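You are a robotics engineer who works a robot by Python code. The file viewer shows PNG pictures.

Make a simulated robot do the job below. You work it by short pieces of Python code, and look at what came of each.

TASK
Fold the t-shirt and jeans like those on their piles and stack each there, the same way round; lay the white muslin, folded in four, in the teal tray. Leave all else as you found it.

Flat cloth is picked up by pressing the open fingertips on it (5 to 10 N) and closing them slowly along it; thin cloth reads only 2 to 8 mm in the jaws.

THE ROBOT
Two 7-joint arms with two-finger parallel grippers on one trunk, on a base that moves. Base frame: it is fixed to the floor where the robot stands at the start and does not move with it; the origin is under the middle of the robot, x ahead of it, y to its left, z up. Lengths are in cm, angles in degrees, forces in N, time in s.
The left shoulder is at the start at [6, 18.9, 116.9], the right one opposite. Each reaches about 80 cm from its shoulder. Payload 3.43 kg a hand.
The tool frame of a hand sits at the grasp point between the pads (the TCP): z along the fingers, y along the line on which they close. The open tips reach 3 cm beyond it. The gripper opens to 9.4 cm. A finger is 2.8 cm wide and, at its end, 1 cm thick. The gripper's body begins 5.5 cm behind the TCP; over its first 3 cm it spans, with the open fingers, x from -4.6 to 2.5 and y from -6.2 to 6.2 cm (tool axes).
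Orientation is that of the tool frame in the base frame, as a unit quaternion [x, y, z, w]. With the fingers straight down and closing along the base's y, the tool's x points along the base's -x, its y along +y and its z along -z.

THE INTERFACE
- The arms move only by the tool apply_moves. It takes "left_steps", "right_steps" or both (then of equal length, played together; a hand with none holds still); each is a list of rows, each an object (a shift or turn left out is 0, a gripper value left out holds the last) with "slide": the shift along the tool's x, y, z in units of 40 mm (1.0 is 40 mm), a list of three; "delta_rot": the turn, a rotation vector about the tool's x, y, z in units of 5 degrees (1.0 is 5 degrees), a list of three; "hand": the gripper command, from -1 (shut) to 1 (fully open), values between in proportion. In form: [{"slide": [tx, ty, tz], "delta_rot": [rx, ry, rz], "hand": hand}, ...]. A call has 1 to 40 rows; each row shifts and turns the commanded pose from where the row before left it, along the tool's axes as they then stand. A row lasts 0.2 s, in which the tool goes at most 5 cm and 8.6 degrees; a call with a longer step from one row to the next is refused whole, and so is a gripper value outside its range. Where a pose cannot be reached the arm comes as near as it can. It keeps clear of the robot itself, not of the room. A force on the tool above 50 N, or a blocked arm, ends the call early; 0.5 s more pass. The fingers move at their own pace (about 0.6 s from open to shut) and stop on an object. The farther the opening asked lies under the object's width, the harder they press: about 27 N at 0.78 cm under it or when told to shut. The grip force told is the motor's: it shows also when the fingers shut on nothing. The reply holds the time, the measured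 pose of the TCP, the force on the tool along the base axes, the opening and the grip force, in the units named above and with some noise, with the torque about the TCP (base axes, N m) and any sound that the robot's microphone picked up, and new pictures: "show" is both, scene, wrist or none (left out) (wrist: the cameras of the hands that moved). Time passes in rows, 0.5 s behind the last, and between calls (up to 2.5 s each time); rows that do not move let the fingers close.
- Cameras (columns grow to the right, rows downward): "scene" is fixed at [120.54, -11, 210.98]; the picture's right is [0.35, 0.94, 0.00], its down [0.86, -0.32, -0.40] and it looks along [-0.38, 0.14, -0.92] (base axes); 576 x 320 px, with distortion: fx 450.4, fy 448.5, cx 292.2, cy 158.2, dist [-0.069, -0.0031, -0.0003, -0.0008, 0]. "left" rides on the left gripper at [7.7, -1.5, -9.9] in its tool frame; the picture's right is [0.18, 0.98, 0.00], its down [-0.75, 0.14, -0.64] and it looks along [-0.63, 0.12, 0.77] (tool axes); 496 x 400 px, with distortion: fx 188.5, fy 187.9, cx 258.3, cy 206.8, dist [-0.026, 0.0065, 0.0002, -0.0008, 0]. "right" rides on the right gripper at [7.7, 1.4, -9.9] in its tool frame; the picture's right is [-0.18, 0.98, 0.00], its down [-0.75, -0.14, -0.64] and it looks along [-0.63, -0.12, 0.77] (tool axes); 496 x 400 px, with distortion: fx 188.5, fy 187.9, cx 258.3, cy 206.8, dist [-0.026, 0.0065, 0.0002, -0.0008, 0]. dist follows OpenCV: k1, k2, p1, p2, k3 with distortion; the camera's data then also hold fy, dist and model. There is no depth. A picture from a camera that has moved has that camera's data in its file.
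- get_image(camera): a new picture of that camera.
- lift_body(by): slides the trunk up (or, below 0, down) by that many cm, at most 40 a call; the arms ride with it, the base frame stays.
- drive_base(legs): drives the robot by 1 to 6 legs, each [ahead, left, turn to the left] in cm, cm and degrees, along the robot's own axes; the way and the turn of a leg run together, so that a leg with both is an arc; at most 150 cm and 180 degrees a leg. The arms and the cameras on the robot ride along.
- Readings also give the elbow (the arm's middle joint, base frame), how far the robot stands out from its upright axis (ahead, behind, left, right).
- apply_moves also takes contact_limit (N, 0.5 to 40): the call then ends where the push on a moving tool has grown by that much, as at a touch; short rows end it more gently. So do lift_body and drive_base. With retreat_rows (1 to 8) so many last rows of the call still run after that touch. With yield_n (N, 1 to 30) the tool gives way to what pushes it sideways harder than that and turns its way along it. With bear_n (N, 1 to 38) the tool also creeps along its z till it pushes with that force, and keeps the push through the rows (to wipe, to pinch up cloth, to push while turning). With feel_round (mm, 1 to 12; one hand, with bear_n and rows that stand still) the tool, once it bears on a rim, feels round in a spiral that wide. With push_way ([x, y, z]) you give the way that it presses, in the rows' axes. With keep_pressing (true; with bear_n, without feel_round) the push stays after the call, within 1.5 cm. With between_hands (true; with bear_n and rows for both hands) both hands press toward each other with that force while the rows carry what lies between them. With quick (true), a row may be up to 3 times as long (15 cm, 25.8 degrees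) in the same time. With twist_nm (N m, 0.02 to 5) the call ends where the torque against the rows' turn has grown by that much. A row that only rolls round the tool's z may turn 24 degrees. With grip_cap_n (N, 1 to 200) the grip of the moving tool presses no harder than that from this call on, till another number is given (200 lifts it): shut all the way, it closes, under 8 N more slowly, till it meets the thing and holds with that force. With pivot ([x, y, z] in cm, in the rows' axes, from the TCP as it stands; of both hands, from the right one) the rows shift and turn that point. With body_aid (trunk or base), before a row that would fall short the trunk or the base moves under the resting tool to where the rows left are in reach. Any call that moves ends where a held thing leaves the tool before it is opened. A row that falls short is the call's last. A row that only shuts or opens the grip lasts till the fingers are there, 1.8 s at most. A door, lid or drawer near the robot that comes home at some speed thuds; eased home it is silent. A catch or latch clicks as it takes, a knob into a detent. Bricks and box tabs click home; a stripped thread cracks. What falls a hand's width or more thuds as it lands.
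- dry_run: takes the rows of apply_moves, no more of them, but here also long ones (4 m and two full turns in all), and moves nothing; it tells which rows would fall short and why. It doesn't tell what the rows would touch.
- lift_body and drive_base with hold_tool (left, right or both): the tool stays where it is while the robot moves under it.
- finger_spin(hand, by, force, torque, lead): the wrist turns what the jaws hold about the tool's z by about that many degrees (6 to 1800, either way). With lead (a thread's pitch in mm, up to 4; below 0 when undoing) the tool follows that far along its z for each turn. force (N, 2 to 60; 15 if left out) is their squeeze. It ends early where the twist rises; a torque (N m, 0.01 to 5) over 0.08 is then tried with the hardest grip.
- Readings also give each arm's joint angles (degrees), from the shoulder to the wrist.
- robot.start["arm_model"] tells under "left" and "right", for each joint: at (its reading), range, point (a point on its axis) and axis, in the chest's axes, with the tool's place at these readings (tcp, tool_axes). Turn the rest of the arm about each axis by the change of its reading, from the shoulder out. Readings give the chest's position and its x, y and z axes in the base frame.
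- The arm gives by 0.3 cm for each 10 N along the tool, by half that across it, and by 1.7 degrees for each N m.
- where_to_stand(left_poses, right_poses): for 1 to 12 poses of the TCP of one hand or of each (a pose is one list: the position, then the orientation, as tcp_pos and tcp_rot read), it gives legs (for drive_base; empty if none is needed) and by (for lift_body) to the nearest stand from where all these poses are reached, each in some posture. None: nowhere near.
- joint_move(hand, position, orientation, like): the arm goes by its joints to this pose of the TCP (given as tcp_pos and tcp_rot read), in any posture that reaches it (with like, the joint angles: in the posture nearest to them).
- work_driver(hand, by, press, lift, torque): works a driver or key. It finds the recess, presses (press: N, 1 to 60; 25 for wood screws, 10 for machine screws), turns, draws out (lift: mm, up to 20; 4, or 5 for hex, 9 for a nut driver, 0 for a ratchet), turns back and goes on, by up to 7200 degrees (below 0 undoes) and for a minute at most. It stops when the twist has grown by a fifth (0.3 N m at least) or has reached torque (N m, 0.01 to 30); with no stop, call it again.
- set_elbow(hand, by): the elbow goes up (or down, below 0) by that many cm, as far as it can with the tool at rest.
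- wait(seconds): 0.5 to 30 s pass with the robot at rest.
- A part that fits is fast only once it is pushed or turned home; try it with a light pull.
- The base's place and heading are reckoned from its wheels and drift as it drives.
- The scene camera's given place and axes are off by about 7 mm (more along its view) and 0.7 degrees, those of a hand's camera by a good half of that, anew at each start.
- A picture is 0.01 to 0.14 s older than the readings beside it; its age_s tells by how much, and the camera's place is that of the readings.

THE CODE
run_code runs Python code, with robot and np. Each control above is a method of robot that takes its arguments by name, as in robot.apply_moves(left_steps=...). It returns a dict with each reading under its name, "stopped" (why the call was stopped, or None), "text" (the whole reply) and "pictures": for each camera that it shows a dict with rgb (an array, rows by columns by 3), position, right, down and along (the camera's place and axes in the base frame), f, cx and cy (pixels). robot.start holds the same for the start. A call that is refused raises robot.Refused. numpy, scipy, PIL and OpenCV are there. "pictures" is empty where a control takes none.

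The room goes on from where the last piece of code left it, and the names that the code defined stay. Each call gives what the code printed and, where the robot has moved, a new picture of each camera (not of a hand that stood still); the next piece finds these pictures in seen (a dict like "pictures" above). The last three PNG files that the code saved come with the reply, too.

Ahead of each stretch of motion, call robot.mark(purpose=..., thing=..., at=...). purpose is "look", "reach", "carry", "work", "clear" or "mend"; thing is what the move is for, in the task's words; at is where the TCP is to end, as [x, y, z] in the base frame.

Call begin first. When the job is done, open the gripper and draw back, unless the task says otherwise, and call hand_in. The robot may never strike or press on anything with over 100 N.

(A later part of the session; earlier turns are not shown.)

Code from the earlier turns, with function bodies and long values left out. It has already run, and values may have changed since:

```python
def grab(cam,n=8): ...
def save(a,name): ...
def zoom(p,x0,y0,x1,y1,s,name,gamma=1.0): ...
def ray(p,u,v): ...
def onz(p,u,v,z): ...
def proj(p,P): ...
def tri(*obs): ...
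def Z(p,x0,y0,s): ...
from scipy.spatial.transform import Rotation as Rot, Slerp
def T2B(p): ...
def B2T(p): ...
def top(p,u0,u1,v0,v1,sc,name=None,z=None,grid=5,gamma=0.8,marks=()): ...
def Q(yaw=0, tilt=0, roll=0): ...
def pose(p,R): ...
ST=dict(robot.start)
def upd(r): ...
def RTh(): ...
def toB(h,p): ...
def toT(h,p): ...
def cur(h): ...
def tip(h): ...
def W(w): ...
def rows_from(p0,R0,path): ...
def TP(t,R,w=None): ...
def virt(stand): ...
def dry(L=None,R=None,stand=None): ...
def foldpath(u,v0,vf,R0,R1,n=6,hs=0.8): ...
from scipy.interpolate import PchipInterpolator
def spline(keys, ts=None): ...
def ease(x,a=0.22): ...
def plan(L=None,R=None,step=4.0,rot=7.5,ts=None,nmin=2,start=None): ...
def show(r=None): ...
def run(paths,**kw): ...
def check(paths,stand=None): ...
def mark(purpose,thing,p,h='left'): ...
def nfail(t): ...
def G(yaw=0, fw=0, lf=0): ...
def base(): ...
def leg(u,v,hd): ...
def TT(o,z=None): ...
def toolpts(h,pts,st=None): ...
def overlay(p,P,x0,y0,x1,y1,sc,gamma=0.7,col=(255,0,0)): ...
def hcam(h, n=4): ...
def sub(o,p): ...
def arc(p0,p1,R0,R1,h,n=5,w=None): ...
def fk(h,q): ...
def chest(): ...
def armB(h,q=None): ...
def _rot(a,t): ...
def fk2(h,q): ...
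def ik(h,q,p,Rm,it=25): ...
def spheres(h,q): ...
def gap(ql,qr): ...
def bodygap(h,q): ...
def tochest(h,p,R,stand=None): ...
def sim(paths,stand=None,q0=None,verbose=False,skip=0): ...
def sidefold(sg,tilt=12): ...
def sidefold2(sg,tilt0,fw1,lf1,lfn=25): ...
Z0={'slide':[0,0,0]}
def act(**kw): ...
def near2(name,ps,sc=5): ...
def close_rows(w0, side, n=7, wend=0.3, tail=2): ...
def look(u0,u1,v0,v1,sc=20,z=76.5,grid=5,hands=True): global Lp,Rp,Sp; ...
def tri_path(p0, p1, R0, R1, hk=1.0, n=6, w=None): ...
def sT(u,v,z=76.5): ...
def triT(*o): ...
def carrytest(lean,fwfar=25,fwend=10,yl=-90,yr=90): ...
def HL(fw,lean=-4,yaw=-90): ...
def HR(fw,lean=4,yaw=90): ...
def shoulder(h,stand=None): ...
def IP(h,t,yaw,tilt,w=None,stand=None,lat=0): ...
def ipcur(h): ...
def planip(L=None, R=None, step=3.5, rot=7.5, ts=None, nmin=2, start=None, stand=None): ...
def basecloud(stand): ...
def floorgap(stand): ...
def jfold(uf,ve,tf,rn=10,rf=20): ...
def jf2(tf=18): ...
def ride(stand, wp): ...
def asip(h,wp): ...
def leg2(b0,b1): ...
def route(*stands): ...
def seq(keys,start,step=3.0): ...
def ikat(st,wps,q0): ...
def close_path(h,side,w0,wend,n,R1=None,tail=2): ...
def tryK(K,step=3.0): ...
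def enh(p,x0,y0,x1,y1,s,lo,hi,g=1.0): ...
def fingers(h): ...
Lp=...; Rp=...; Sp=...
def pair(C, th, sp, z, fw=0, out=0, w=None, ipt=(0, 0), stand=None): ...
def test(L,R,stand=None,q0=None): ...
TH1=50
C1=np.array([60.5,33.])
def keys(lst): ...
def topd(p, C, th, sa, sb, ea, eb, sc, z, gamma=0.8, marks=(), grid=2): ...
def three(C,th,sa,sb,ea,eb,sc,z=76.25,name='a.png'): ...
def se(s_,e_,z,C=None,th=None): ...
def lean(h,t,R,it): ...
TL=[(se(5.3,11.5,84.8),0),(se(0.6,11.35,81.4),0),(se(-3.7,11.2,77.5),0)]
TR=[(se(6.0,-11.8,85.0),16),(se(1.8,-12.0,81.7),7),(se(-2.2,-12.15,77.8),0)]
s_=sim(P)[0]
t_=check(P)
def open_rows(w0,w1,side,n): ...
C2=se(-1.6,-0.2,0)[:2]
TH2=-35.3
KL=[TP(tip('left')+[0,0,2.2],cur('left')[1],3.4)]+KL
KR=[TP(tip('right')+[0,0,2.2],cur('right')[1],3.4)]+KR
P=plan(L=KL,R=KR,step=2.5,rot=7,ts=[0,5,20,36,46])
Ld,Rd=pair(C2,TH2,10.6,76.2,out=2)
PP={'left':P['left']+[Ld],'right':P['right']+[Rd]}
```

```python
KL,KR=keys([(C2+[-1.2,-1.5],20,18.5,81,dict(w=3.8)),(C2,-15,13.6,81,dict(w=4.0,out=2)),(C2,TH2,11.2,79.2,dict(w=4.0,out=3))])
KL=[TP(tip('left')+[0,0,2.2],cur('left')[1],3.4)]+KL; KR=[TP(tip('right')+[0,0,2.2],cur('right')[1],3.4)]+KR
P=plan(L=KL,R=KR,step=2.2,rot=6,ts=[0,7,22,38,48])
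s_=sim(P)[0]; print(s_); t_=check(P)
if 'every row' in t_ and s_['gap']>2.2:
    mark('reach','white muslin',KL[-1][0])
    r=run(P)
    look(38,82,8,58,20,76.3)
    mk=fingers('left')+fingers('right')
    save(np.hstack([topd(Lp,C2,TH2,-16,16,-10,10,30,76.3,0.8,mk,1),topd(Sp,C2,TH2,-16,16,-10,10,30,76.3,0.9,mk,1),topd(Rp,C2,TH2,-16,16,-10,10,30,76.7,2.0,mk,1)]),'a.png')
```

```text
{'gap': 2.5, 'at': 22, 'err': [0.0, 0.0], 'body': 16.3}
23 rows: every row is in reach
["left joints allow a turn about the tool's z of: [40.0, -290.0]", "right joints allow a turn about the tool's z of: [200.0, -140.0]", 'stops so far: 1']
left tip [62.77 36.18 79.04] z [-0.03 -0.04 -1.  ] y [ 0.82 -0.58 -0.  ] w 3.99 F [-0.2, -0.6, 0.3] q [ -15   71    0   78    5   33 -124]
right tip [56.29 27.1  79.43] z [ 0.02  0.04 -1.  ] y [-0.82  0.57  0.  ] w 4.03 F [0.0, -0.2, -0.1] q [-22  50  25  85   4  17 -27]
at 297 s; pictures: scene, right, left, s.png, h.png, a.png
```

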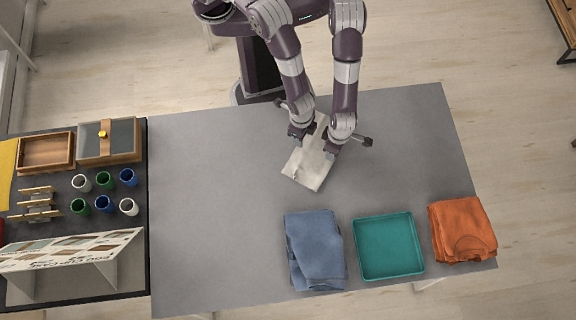

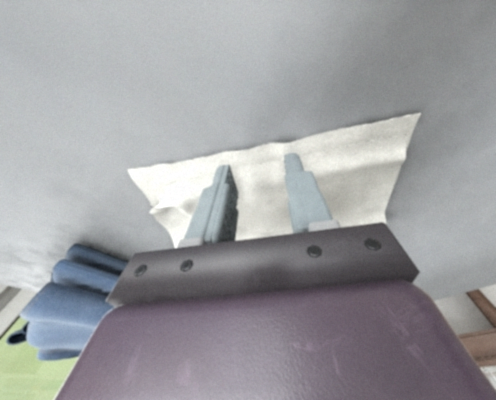

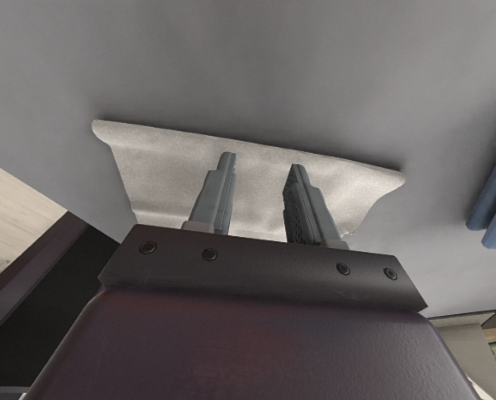

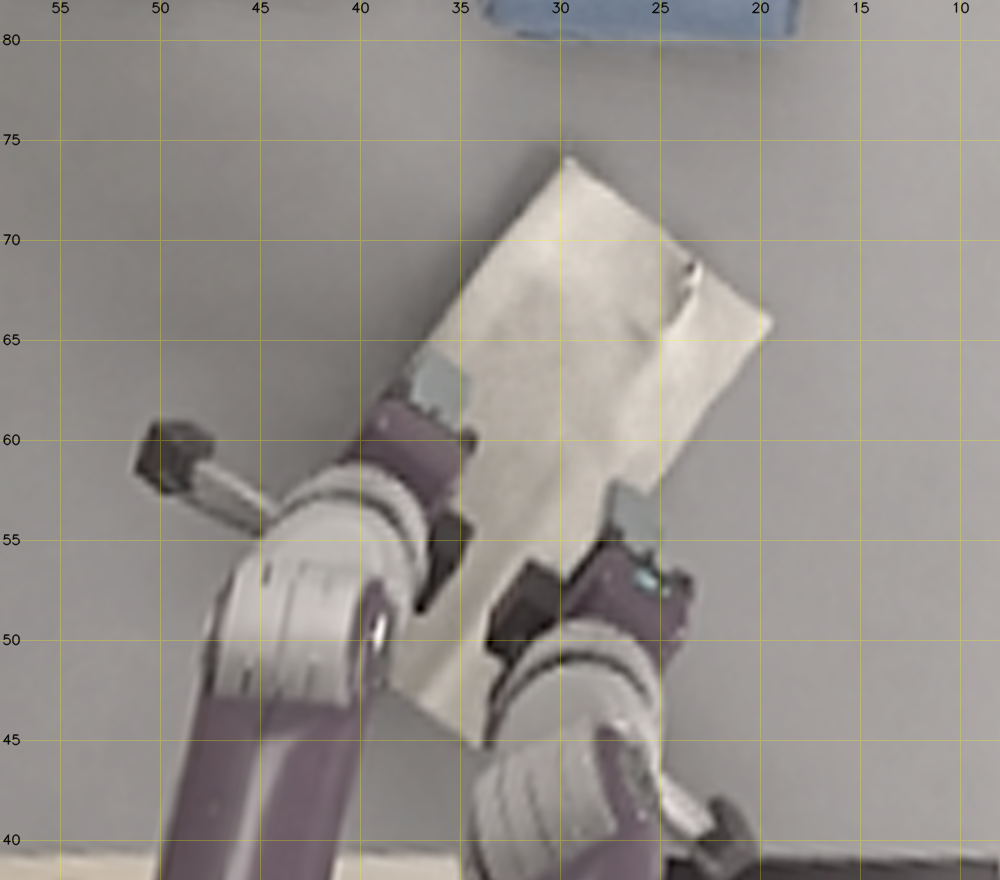

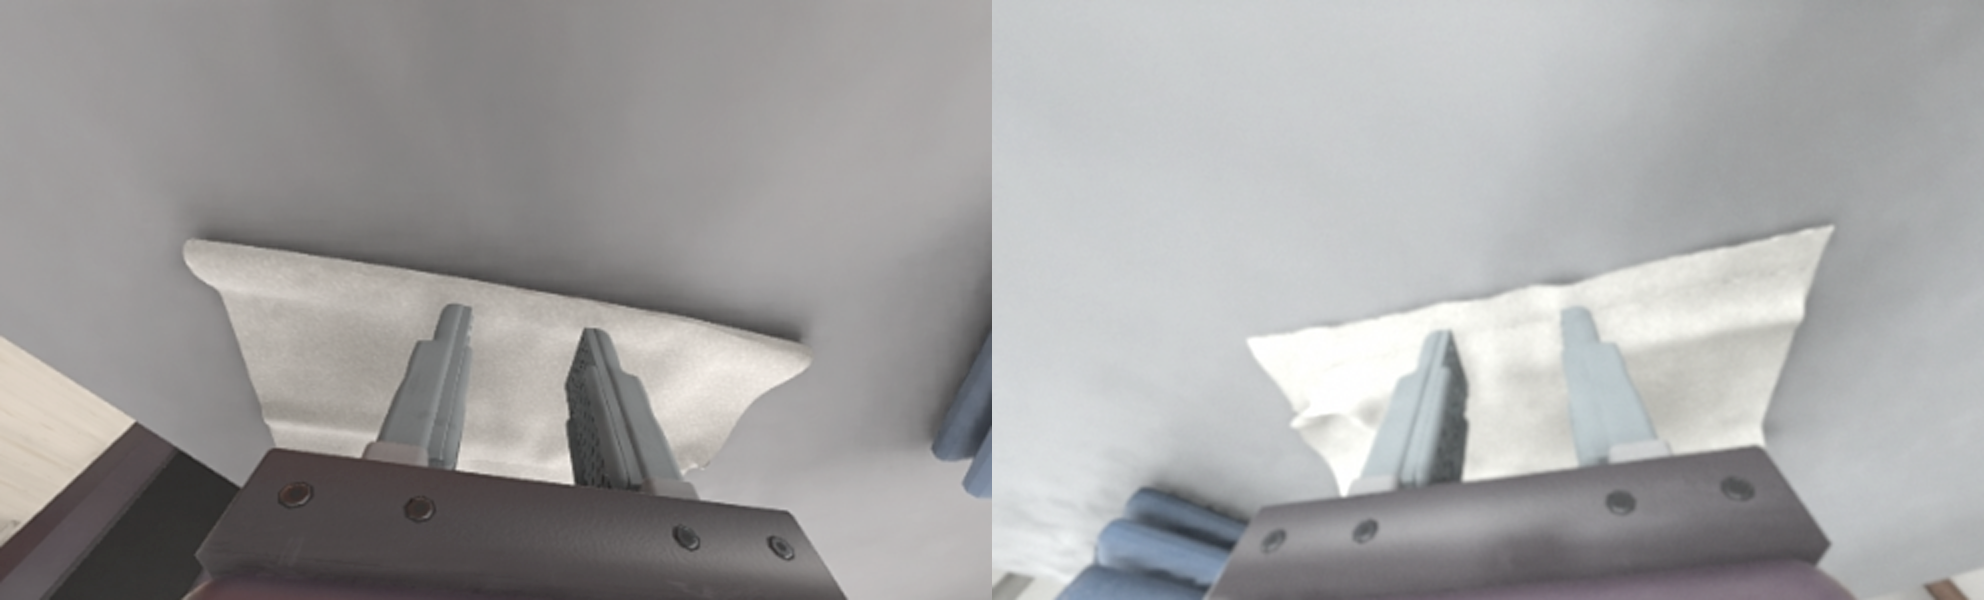

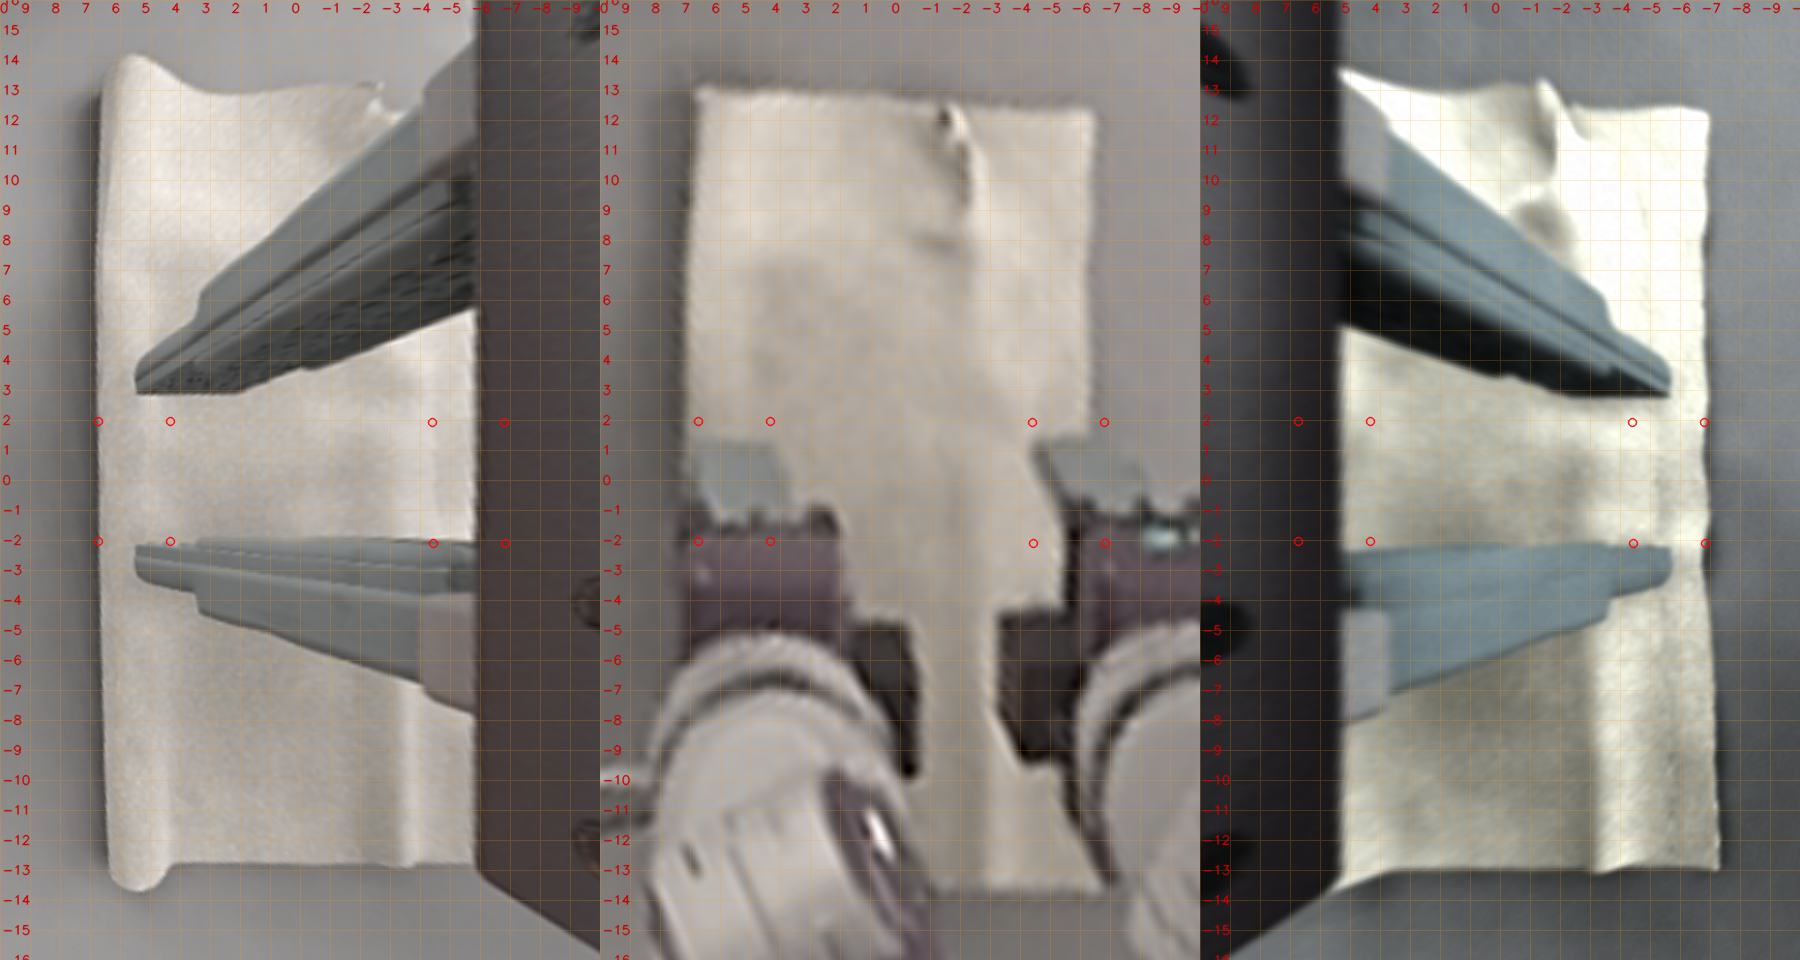

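```python
Rz=Rot.from_euler('z',TH2,degrees=True)
KL=[TP(se(0.1,5.45,77.2,C2,TH2),Rz*G(-90,0,-4))]; KR=[TP(se(-0.1,-5.15,77.55,C2,TH2),Rz*G(90,0,2))]
P=plan(L=KL,R=KR,step=0.9); print(sim(P)[0]); t_=check(P)
if 'every row' in t_:
    mark('reach','white muslin',KL[-1][0])
    r=run(P)
    r=act(left_steps=[Z0]*7,right_steps=[Z0]*7,bear_n=7)
    Lp=hcam('left');Rp=hcam('right')
    save(np.hstack([enh(Lp,170,100,350,240,5,40,230),enh(Rp,170,100,350,240,5,110,256,1.5)]),'a.png')
```

```text
{'gap': 1.9, 'at': 2, 'err': [0.0, 0.0], 'body': 22.3}
3 rows: every row is in reach
["left joints allow a turn about the tool's z of: [40.0, -290.0]", "right joints allow a turn about the tool's z of: [190.0, -140.0]", 'stops so far: 1']
left tip [62.82 36.07 77.18] z [-0.05 -0.05 -1.  ] y [ 0.82 -0.58 -0.01] w 3.99 F [-0.2, -0.7, 0.4] q [ -15   74    0   75    6   34 -125]
right tip [56.59 27.44 77.62] z [ 0.02  0.03 -1.  ] y [-0.81  0.58  0.  ] w 4.03 F [0.0, 0.1, 0.1] q [-22  54  25  82   2  18 -24]
left tip [62.81 36.02 76.11] z [-0.04 -0.05 -1.  ] y [ 0.82 -0.58 -0.  ] w 4.03 F [-1.1, -0.4, 7.8] q [ -15   76    0   73    6   33 -125]
right tip [56.64 27.5  76.51] z [ 0.02  0.03 -1.  ] y [-0.81  0.58 -0.  ] w 4.03 F [-0.4, 0.5, 7.0] q [-22  56  25  80   2  17 -24]
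at 300 s; pictures: scene, right, left, a.png
```

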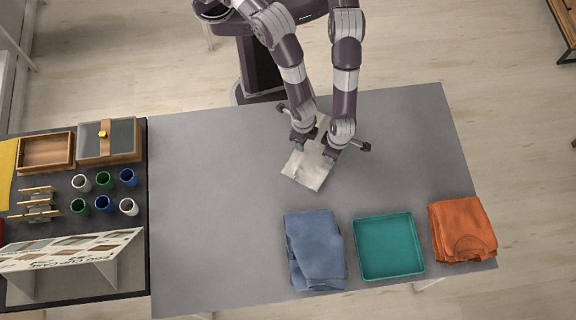

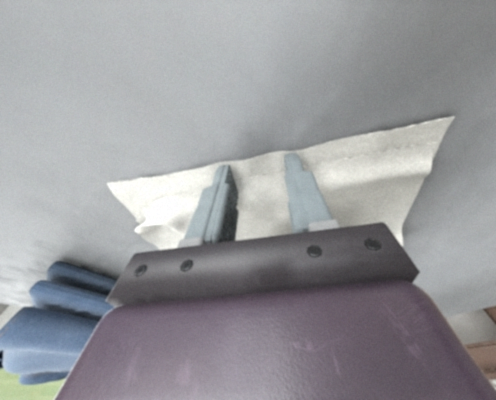

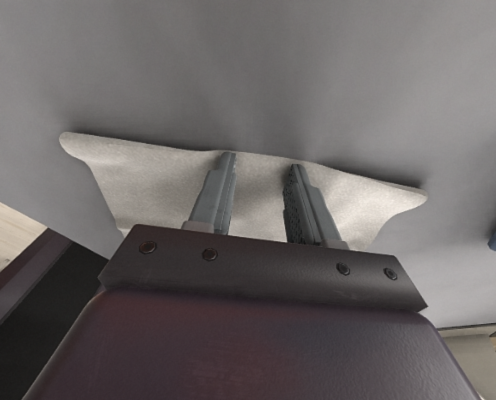

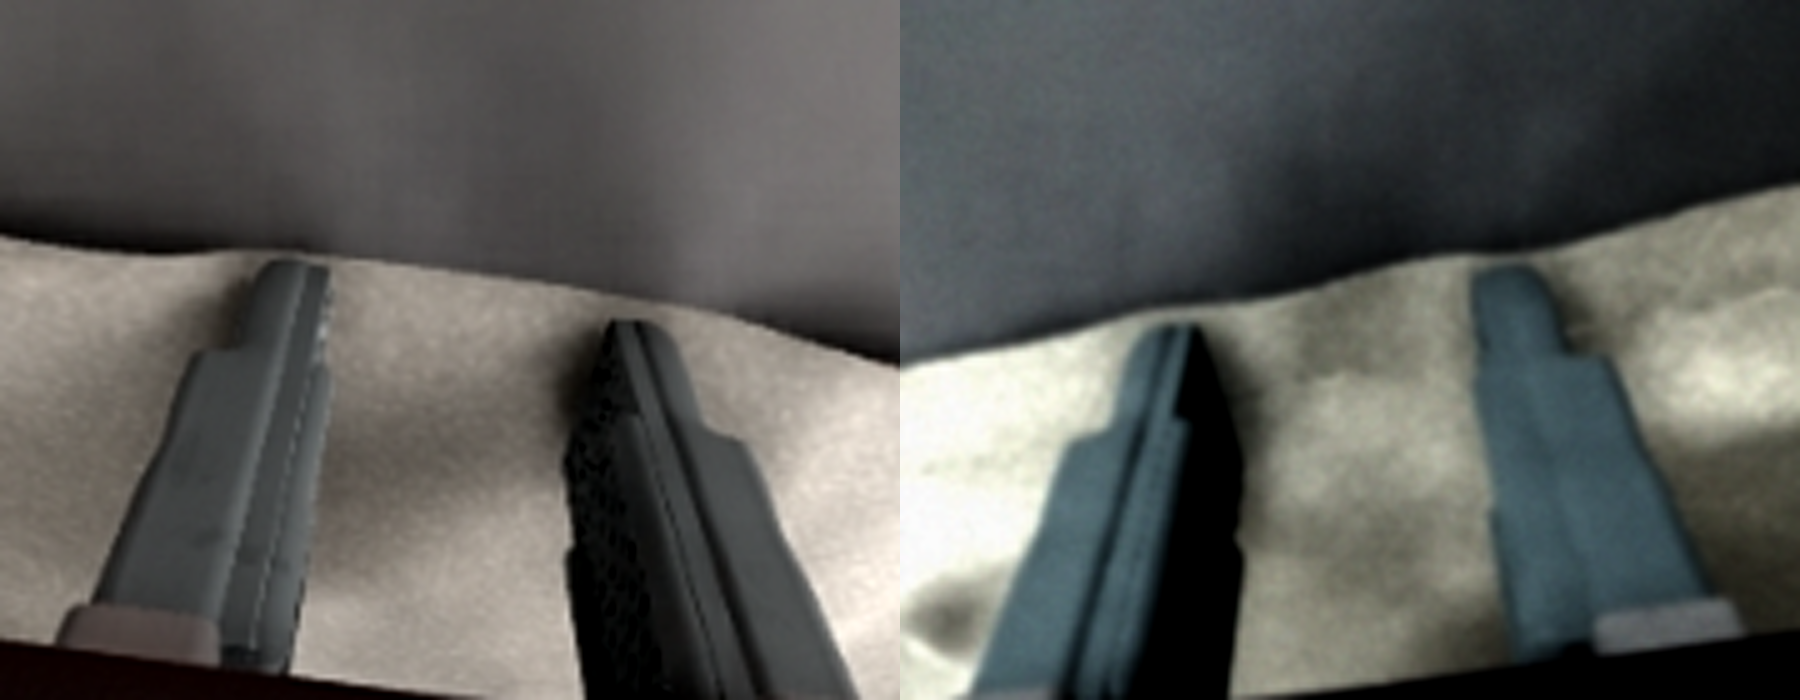

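```python
mark('work','white muslin',cur('left')[0])
rows=[{'slide':[0,0,0],'hand':W(w)} for w in(3.6,3.2,2.8,2.4,2.0,1.6,1.2,0)]+[{'slide':[0,0,0],'hand':-1}]
r=act(left_steps=rows,right_steps=rows,bear_n=7)
look(38,82,8,58,20,76.3)
```

```text
left tip [62.87 35.99 76.11] z [-0.03 -0.05 -1.  ] y [ 0.82 -0.57  0.  ] w 0.36 F [-0.3, 1.1, 7.1] q [ -15   76    0   74    6   32 -125]
right tip [56.71 27.54 76.52] z [ 0.03  0.03 -1.  ] y [-0.81  0.58 -0.  ] w 0.82 F [-0.3, 0.0, 6.6] q [-22  56  25  80   2  17 -25]
at 308 s; pictures: scene, right, left, s.png, h.png
```

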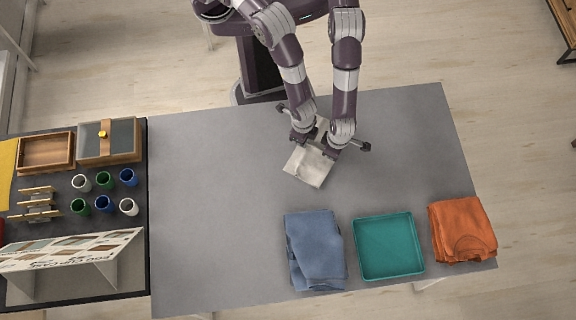

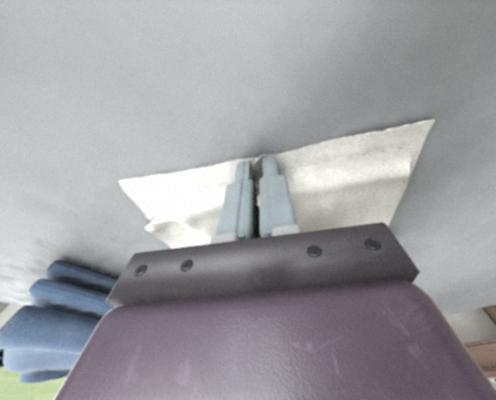

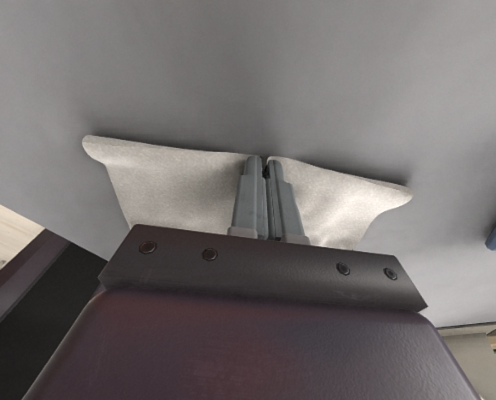

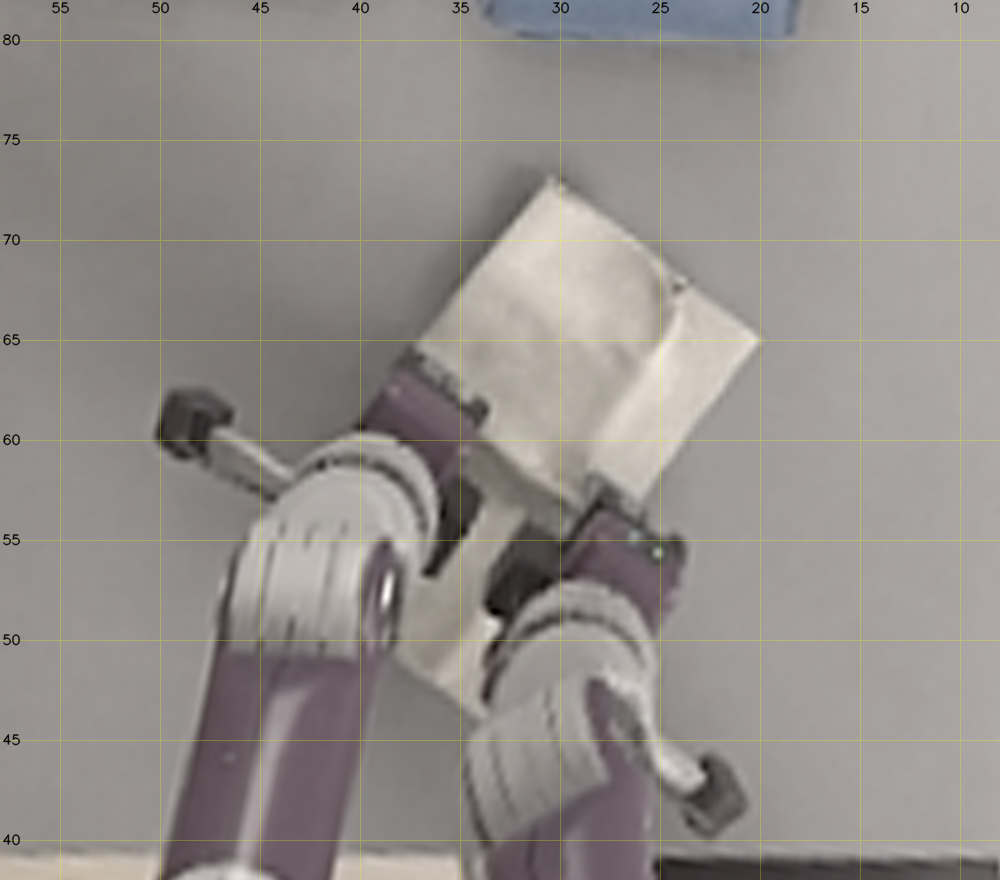

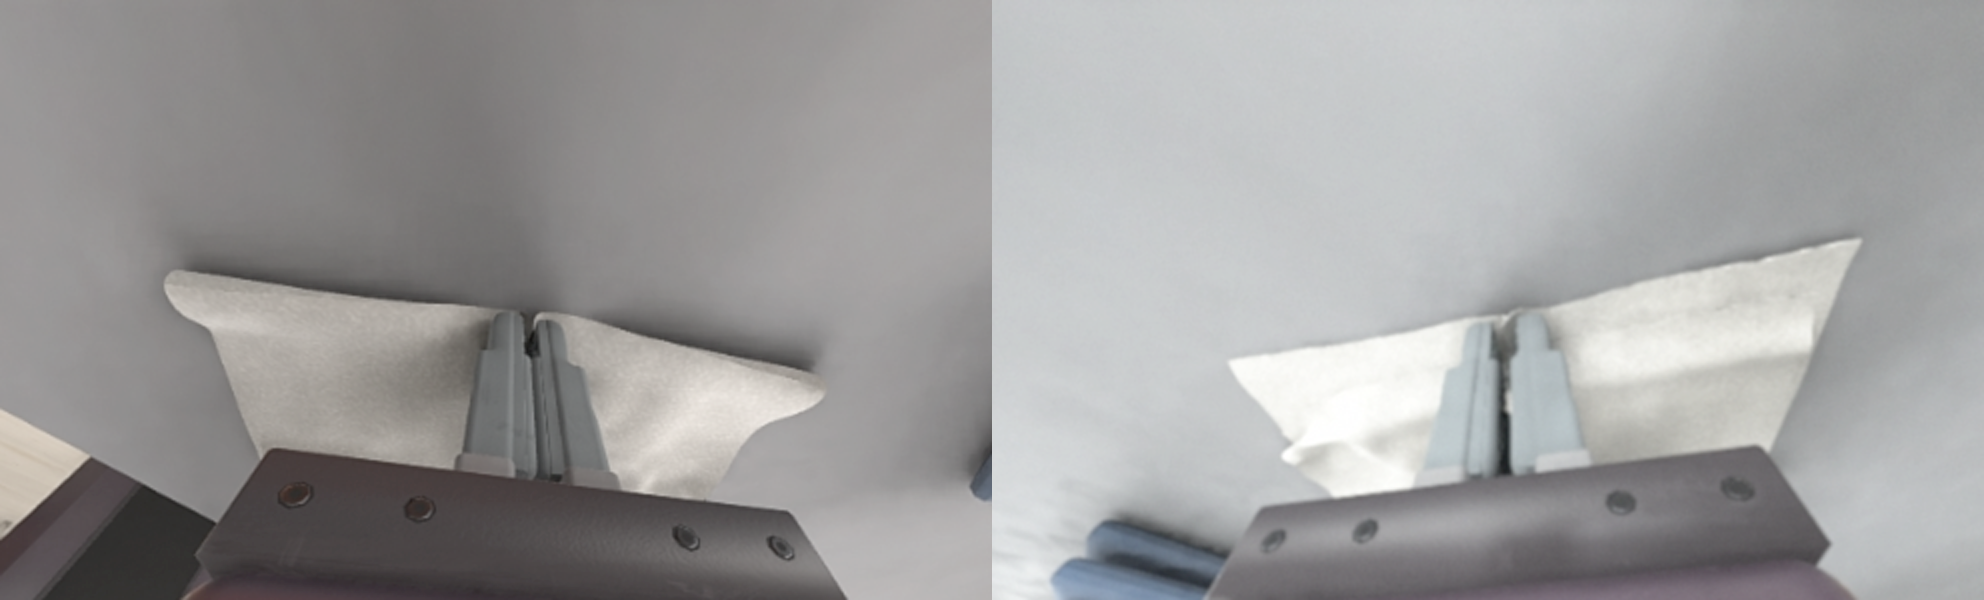

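```python
PC=(tip('left')+tip('right')-[0,0,0.4])/2; dv=tip('left')-tip('right'); PTH=np.degrees(np.arctan2(-dv[0],dv[1])); print(PC,PTH,np.linalg.norm(dv[:2]))
R0=Rot.from_euler('z',PTH,degrees=True)
REL={h:(R0.inv().apply(cur(h)[0]-PC),R0.inv()*cur(h)[1]) for h in('left','right')}
def rig(c,th,fw):
    Rr=Rot.from_euler('z',th,degrees=True)*Rot.from_euler('y',-fw,degrees=True)
    return {h:(np.array(c,float)+Rr.apply(REL[h][0]),Rr*REL[h][1],None) for h in REL}
def rigpath(K,step=2.0,rot=5,nmin=3):
    K=np.array(K,float); ts=np.r_[0,np.cumsum(np.maximum(np.linalg.norm(np.diff(K[:,:3],axis=0),axis=1),0.4*np.linalg.norm(np.diff(K[:,3:],axis=0),axis=1))+.05)]; f=PchipInterpolator(ts/ts[-1],K)
    for n in range(nmin,200):
        X=[f(ease(i/n)) for i in range(n+1)]; o=[rig(x[:3],x[3],x[4]) for x in X]
        if all(np.linalg.norm(a[h][0]-b[h][0])<=step and np.degrees((a[h][1].inv()*b[h][1]).magnitude())<=rot for a,b in zip(o,o[1:]) for h in REL): break
    return {h:[x[h] for x in o[1:]] for h in REL}
K=[(*PC,PTH,0),(PC[0],PC[1],82,PTH,0),(PC[0]+.5,PC[1]-.3,88.5,PTH+4,1),(62,30.5,92,9.7,10)]
P=rigpath(K); s_,q=sim(P); print(s_); check(P)
stT=(26,47.8,0,0); route(stT)
b=base(); cT=Rot.from_euler('z',stT[2]-b[2],degrees=True).apply(np.array([62,30.5,92])-[b[0],b[1],0])+[stT[0],stT[1],0]; print(cT)
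K2=[(*cT,0,10),(92,47.8,92.5,0,35),(101.5,47.8,89.5,0,45),(98,47.8,84.5,0,43),(91,47.8,77.6,0,38),(88,47.8,82,0,35)]
P2=rigpath(K2); print(sim(P2,stand=stT,q0=q)[0])
top(Sp,80,108,34,62,30,'a.png',z=78.1,grid=2)
zoom(Rp,215,135,300,215,10,'b.png',1.5)
```

```text
[59.78979356 31.76552843 76.11433933] -36.117115571365396 10.464055616095258
{'gap': 1.8, 'at': 0, 'err': [0.0, 0.0], 'body': 22.3}
25 rows: every row is in reach
legs [[15.5, 24.5, -9.7]] gap to feet, column to edge (5.2, 22.2)
[76.11038756 47.78052604 92.        ]
{'gap': 2.4, 'at': 18, 'err': [0.0, 0.0], 'body': 24.2}
at 308 s; pictures: scene, a.png, b.png
```

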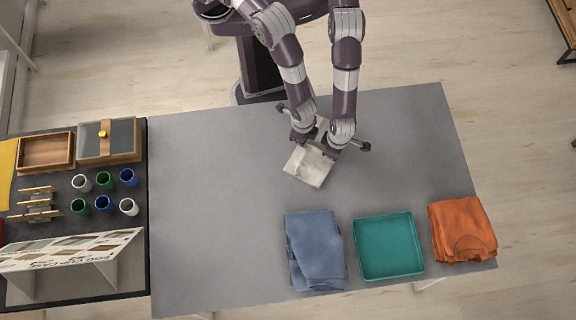

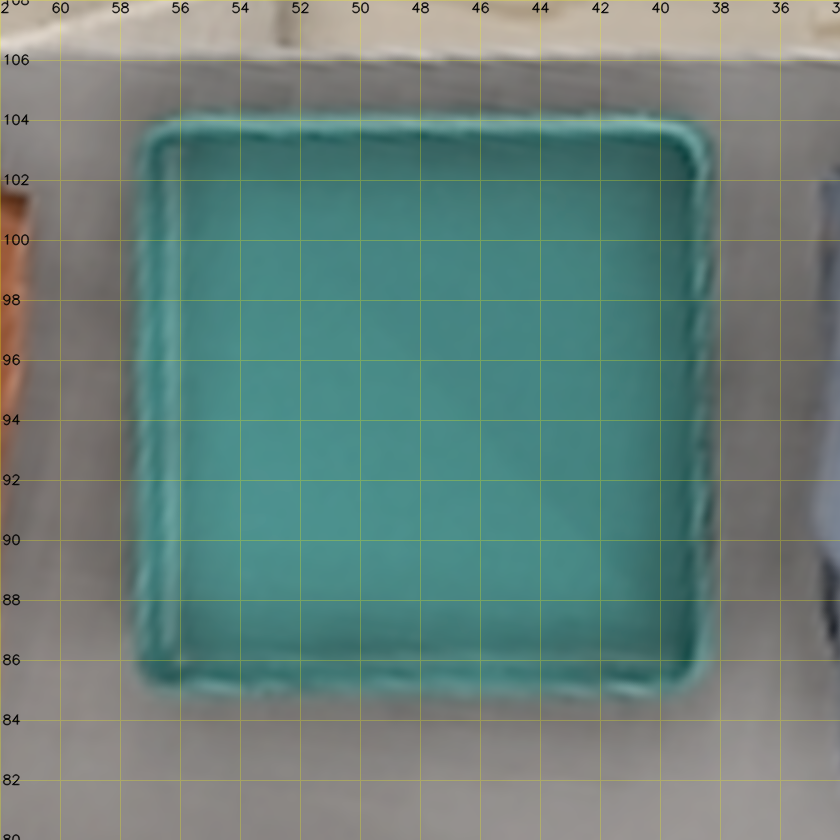

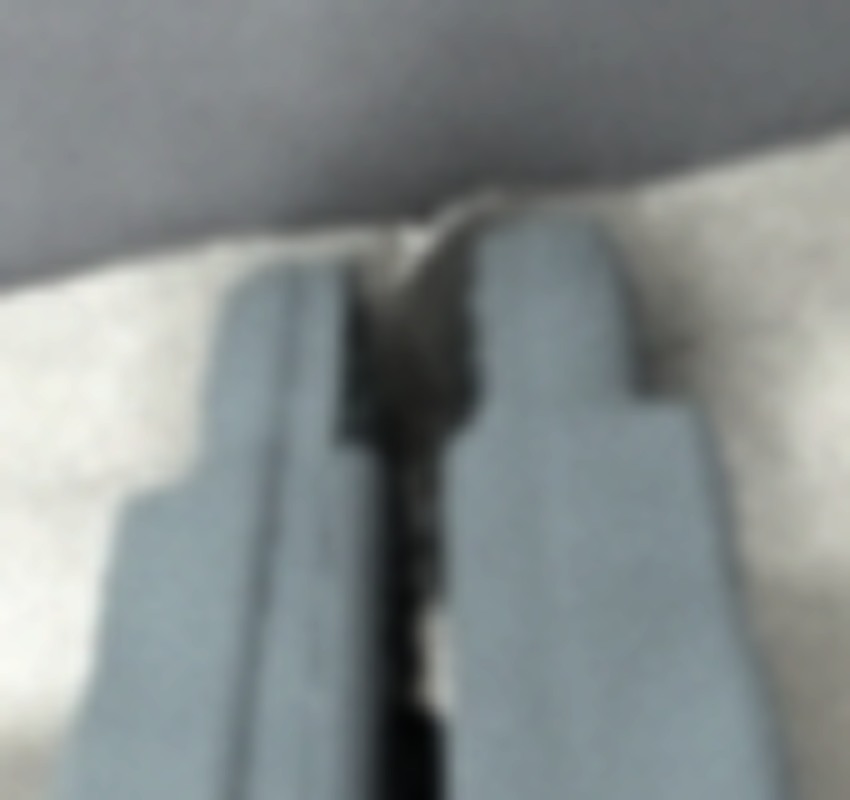

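```python
print({k:v for k,v in ST.items() if 'grip' in k or 'width' in k})
mark('carry','white muslin',P['left'][-1][0])
r=run(P)
Sp=grab('scene'); Lp=hcam('left'); Rp=hcam('right'); zoom(Sp,270,90,370,180,9,'s.png',0.9)
save(np.hstack([enh(Lp,180,70,340,240,5,30,230),enh(Rp,180,70,340,240,5,90,256,1.5)]),'a.png')
```

```text
{'left_width': 0.36, 'left_gripper_force': 4.1, 'right_width': 0.82, 'right_gripper_force': 26.8}
["left joints allow a turn about the tool's z of: [90.0, -240.0]", "right joints allow a turn about the tool's z of: [240.0, -100.0]", 'stops so far: 1']
left tip [61.15 35.77 91.77] z [ 0.18 -0.04 -0.98] y [0.97 0.19 0.17] w 0.36 F [0.1, -1.0, 0.2] q [-17  43   4 102   3  20 -75]
right tip [62.84 25.36 92.05] z [ 0.16  0.07 -0.98] y [-0.97 -0.18 -0.17] w 0.73 F [0.0, 0.0, 0.1] q [-17  35  20  90  -2  24 -72]
at 313 s; pictures: scene, right, left, s.png, a.png
```

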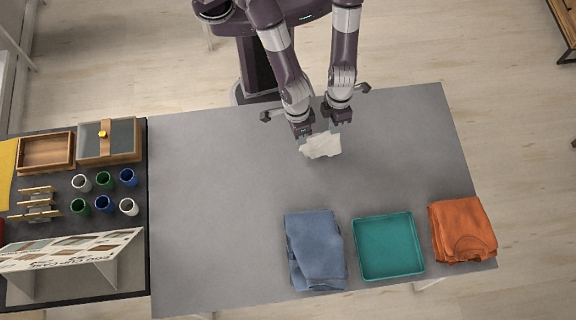

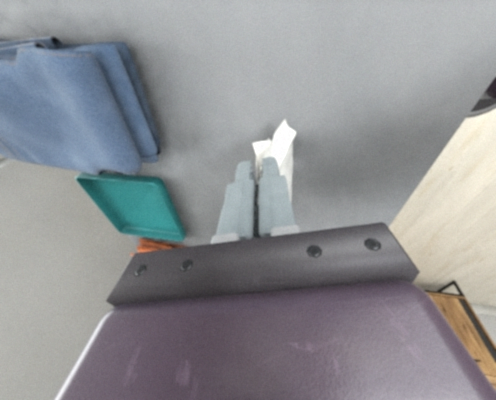

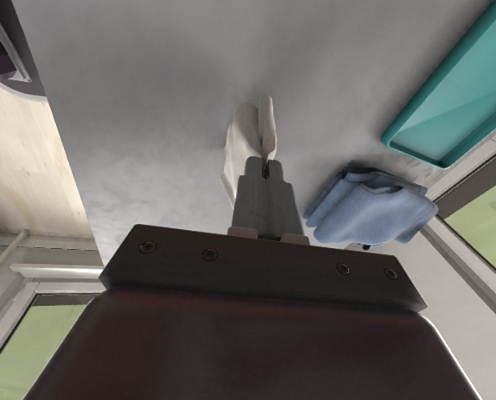

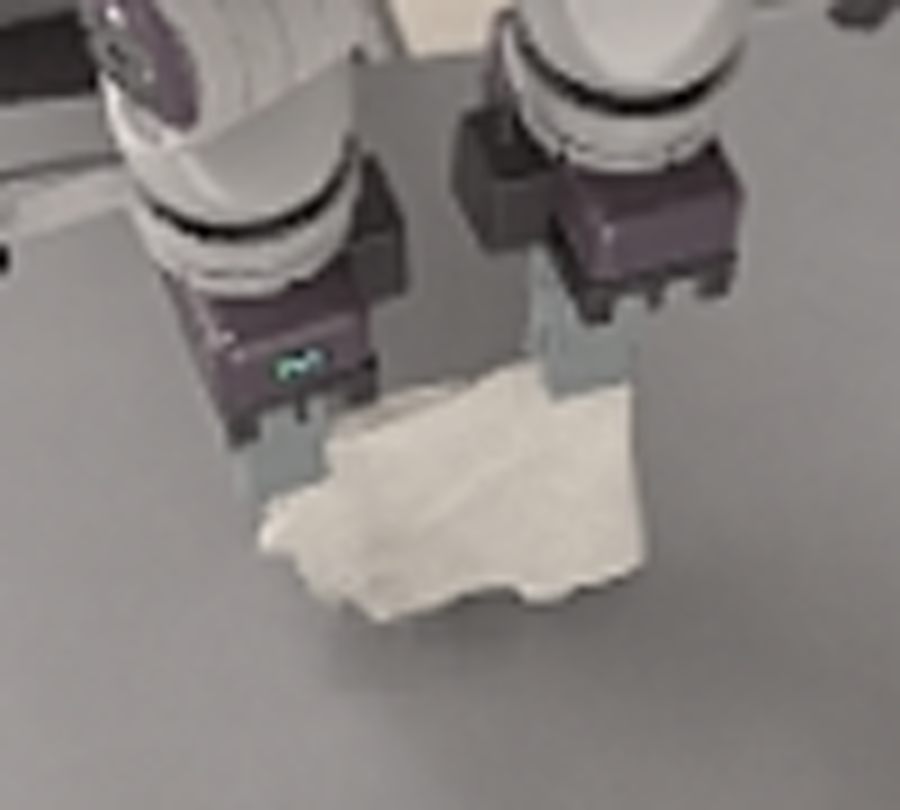

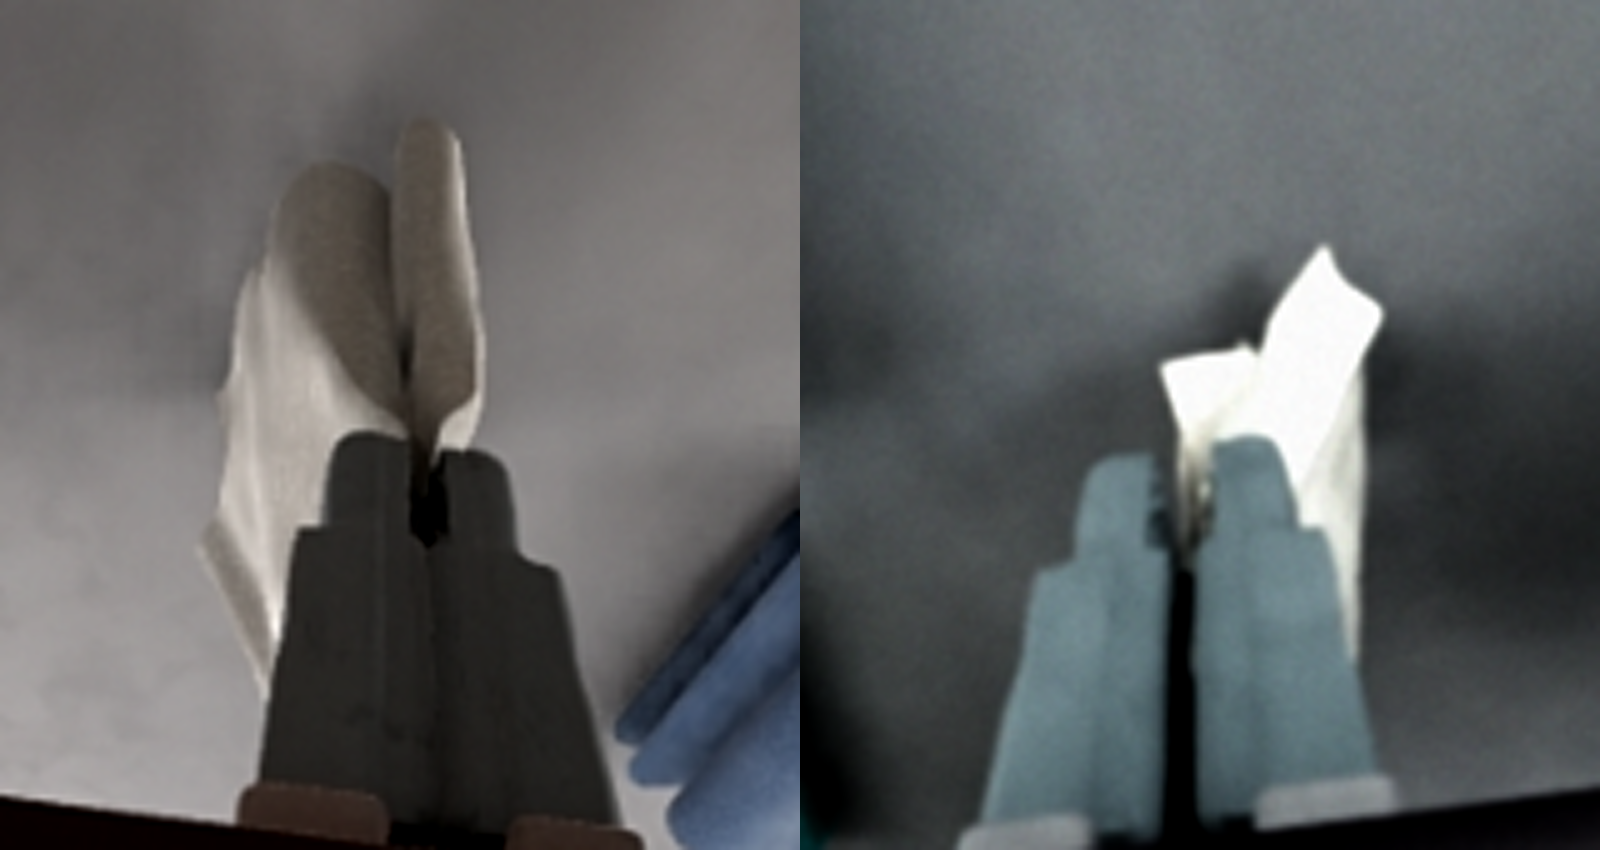

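```python
Sp=grab('scene',24); Rp=hcam('right',12); Lp=hcam('left',12)
save(enh(Sp,290,120,350,168,16,120,235),'s.png')
save(np.hstack([enh(Rp,235,110,305,205,10,200,256,2.0),enh(Lp,210,85,290,180,10,70,200)]),'a.png')
zs=Z(Sp,270,90,9)
for rp in((252.3,143),(268.5,139),(285,119),(296.3,132.5)):
    print(rp,[ (c,triT((Rp,*rp),zs(*c))) for c in((262,545),(310,595),(345,603),(382,620))])
for lp in((265.5,93.5),(245,102.5)):
    print(lp,[ (c,triT((Lp,*lp),zs(*c))) for c in((643,565),(540,603))])
```

```text
(252.3, 143) [((262, 545), (array([64.25, 25.16, 87.34]), [0.33, 0.33])), ((310, 595), (array([64.89, 26.75, 84.07]), [0.36, 0.36])), ((345, 603), (array([65.  , 27.72, 82.75]), [0.72, 0.72])), ((382, 620), (array([65.24, 28.81, 81.  ]), [1.01, 1.01]))]
(268.5, 139) [((262, 545), (array([63.04, 25.53, 84.95]), [0.13, 0.13])), ((310, 595), (array([63.46, 27.22, 81.13]), [0.13, 0.13])), ((345, 603), (array([63.47, 28.26, 79.53]), [0.48, 0.48])), ((382, 620), (array([63.58, 29.45, 77.42]), [0.75, 0.75]))]
(285, 119) [((262, 545), (array([61.37, 25.38, 80.58]), [0.69, 0.69])), ((310, 595), (array([61.47, 27.1 , 75.71]), [0.8, 0.8])), ((345, 603), (array([61.36, 28.14, 73.79]), [1.22, 1.22])), ((382, 620), (array([61.29, 29.35, 71.19]), [1.57, 1.57]))]
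(296.3, 132.5) [((262, 545), (array([60.31, 26.33, 79.65]), [0.35, 0.35])), ((310, 595), (array([60.18, 28.27, 74.54]), [0.45, 0.45])), ((345, 603), (array([59.91, 29.48, 72.21]), [0.12, 0.12])), ((382, 620), (array([59.67, 30.88, 69.19]), [0.11, 0.11]))]
(265.5, 93.5) [((643, 565), (array([62.92, 39.13, 79.3 ]), [0.35, 0.35])), ((540, 603), (array([63.16, 37.13, 75.98]), [1.21, 1.21]))]
(245, 102.5) [((643, 565), (array([61.82, 38.3 , 78.6 ]), [1.58, 1.58])), ((540, 603), (array([61.85, 36.11, 74.44]), [0.2, 0.2]))]
at 313 s; pictures: s.png, a.png
```

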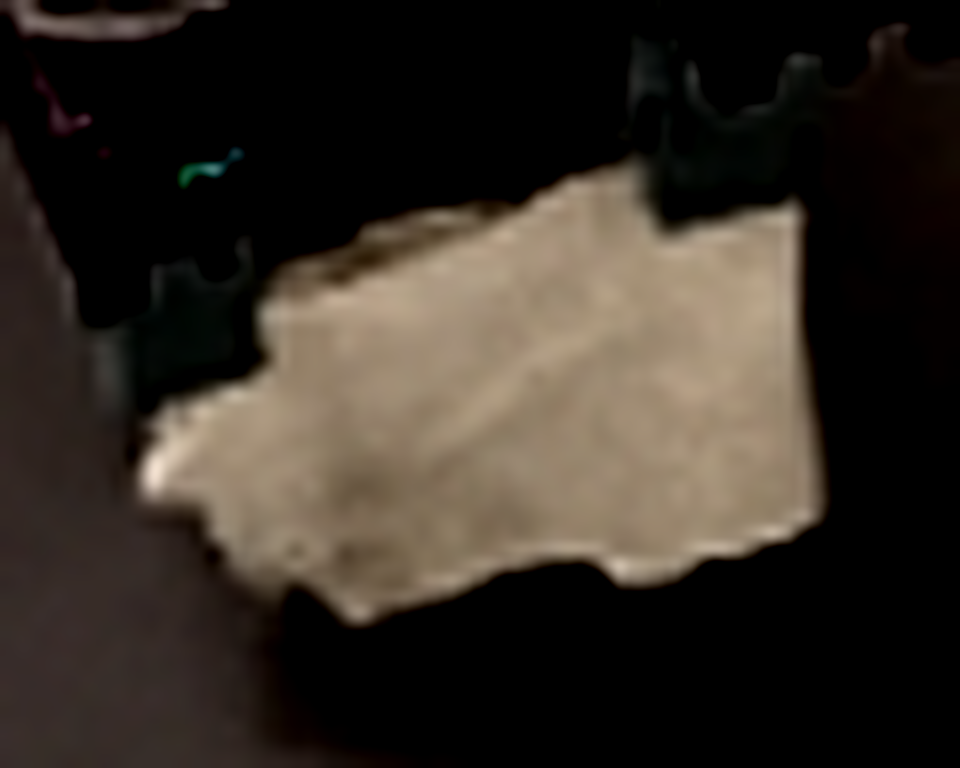

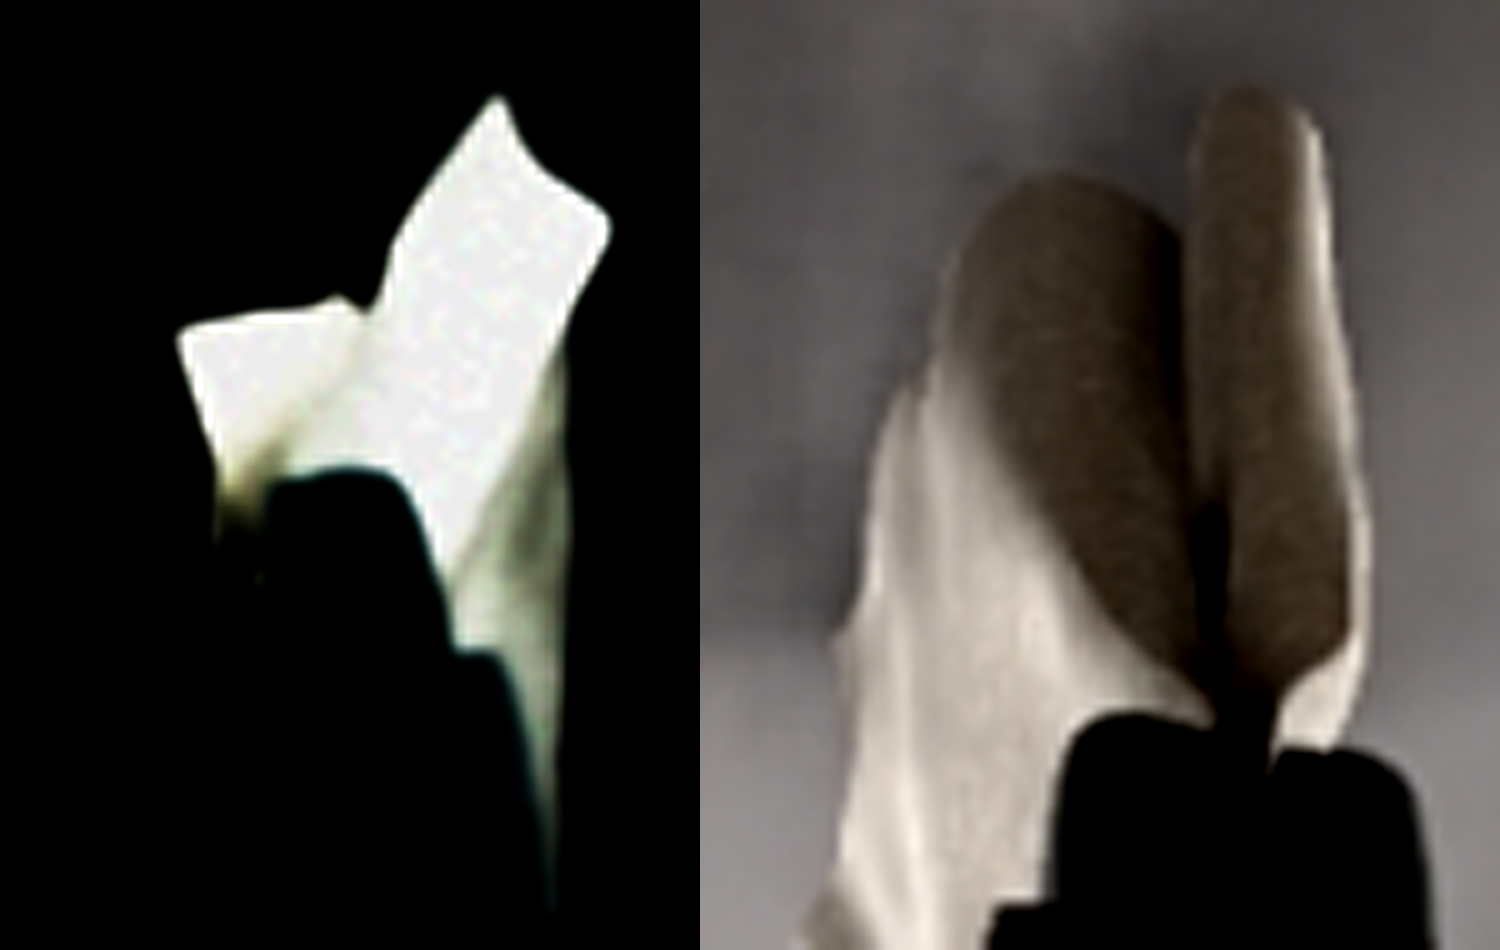

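```python
legs=route(stT)
mark('carry','white muslin',[76,53,95])
r=upd(robot.drive_base(legs=legs)); show(r); print(base())
look(66,108,28,68,22,78.1)
save(np.hstack([top(Lp,72,108,34,64,22,None,z=78.1,grid=2,marks=[tip('left')[:2]]),top(Rp,72,108,34,64,22,None,z=78.5,grid=2,marks=[tip('right')[:2]])]),'a.png')
```

```text
legs [[15.5, 24.5, -9.7]] gap to feet, column to edge (5.2, 22.2)
left tip [76.41 53.42 91.73] z [ 0.17 -0.07 -0.98] y [0.99 0.02 0.16] w 0.36 F [-0.4, -0.4, 0.3] q [-17  43   4 102   3  20 -75]
right tip [76.31 42.77 92.03] z [ 0.17  0.04 -0.98] y [-0.99 -0.01 -0.17] w 0.76 F [-0.2, 0.1, -0.2] q [-17  35  20  90  -2  24 -72]
(np.float64(26.156676758187896), np.float64(48.17128387760386), np.float64(-0.09999999999999964))
at 317 s; pictures: scene, right, left, s.png, h.png, a.png
```

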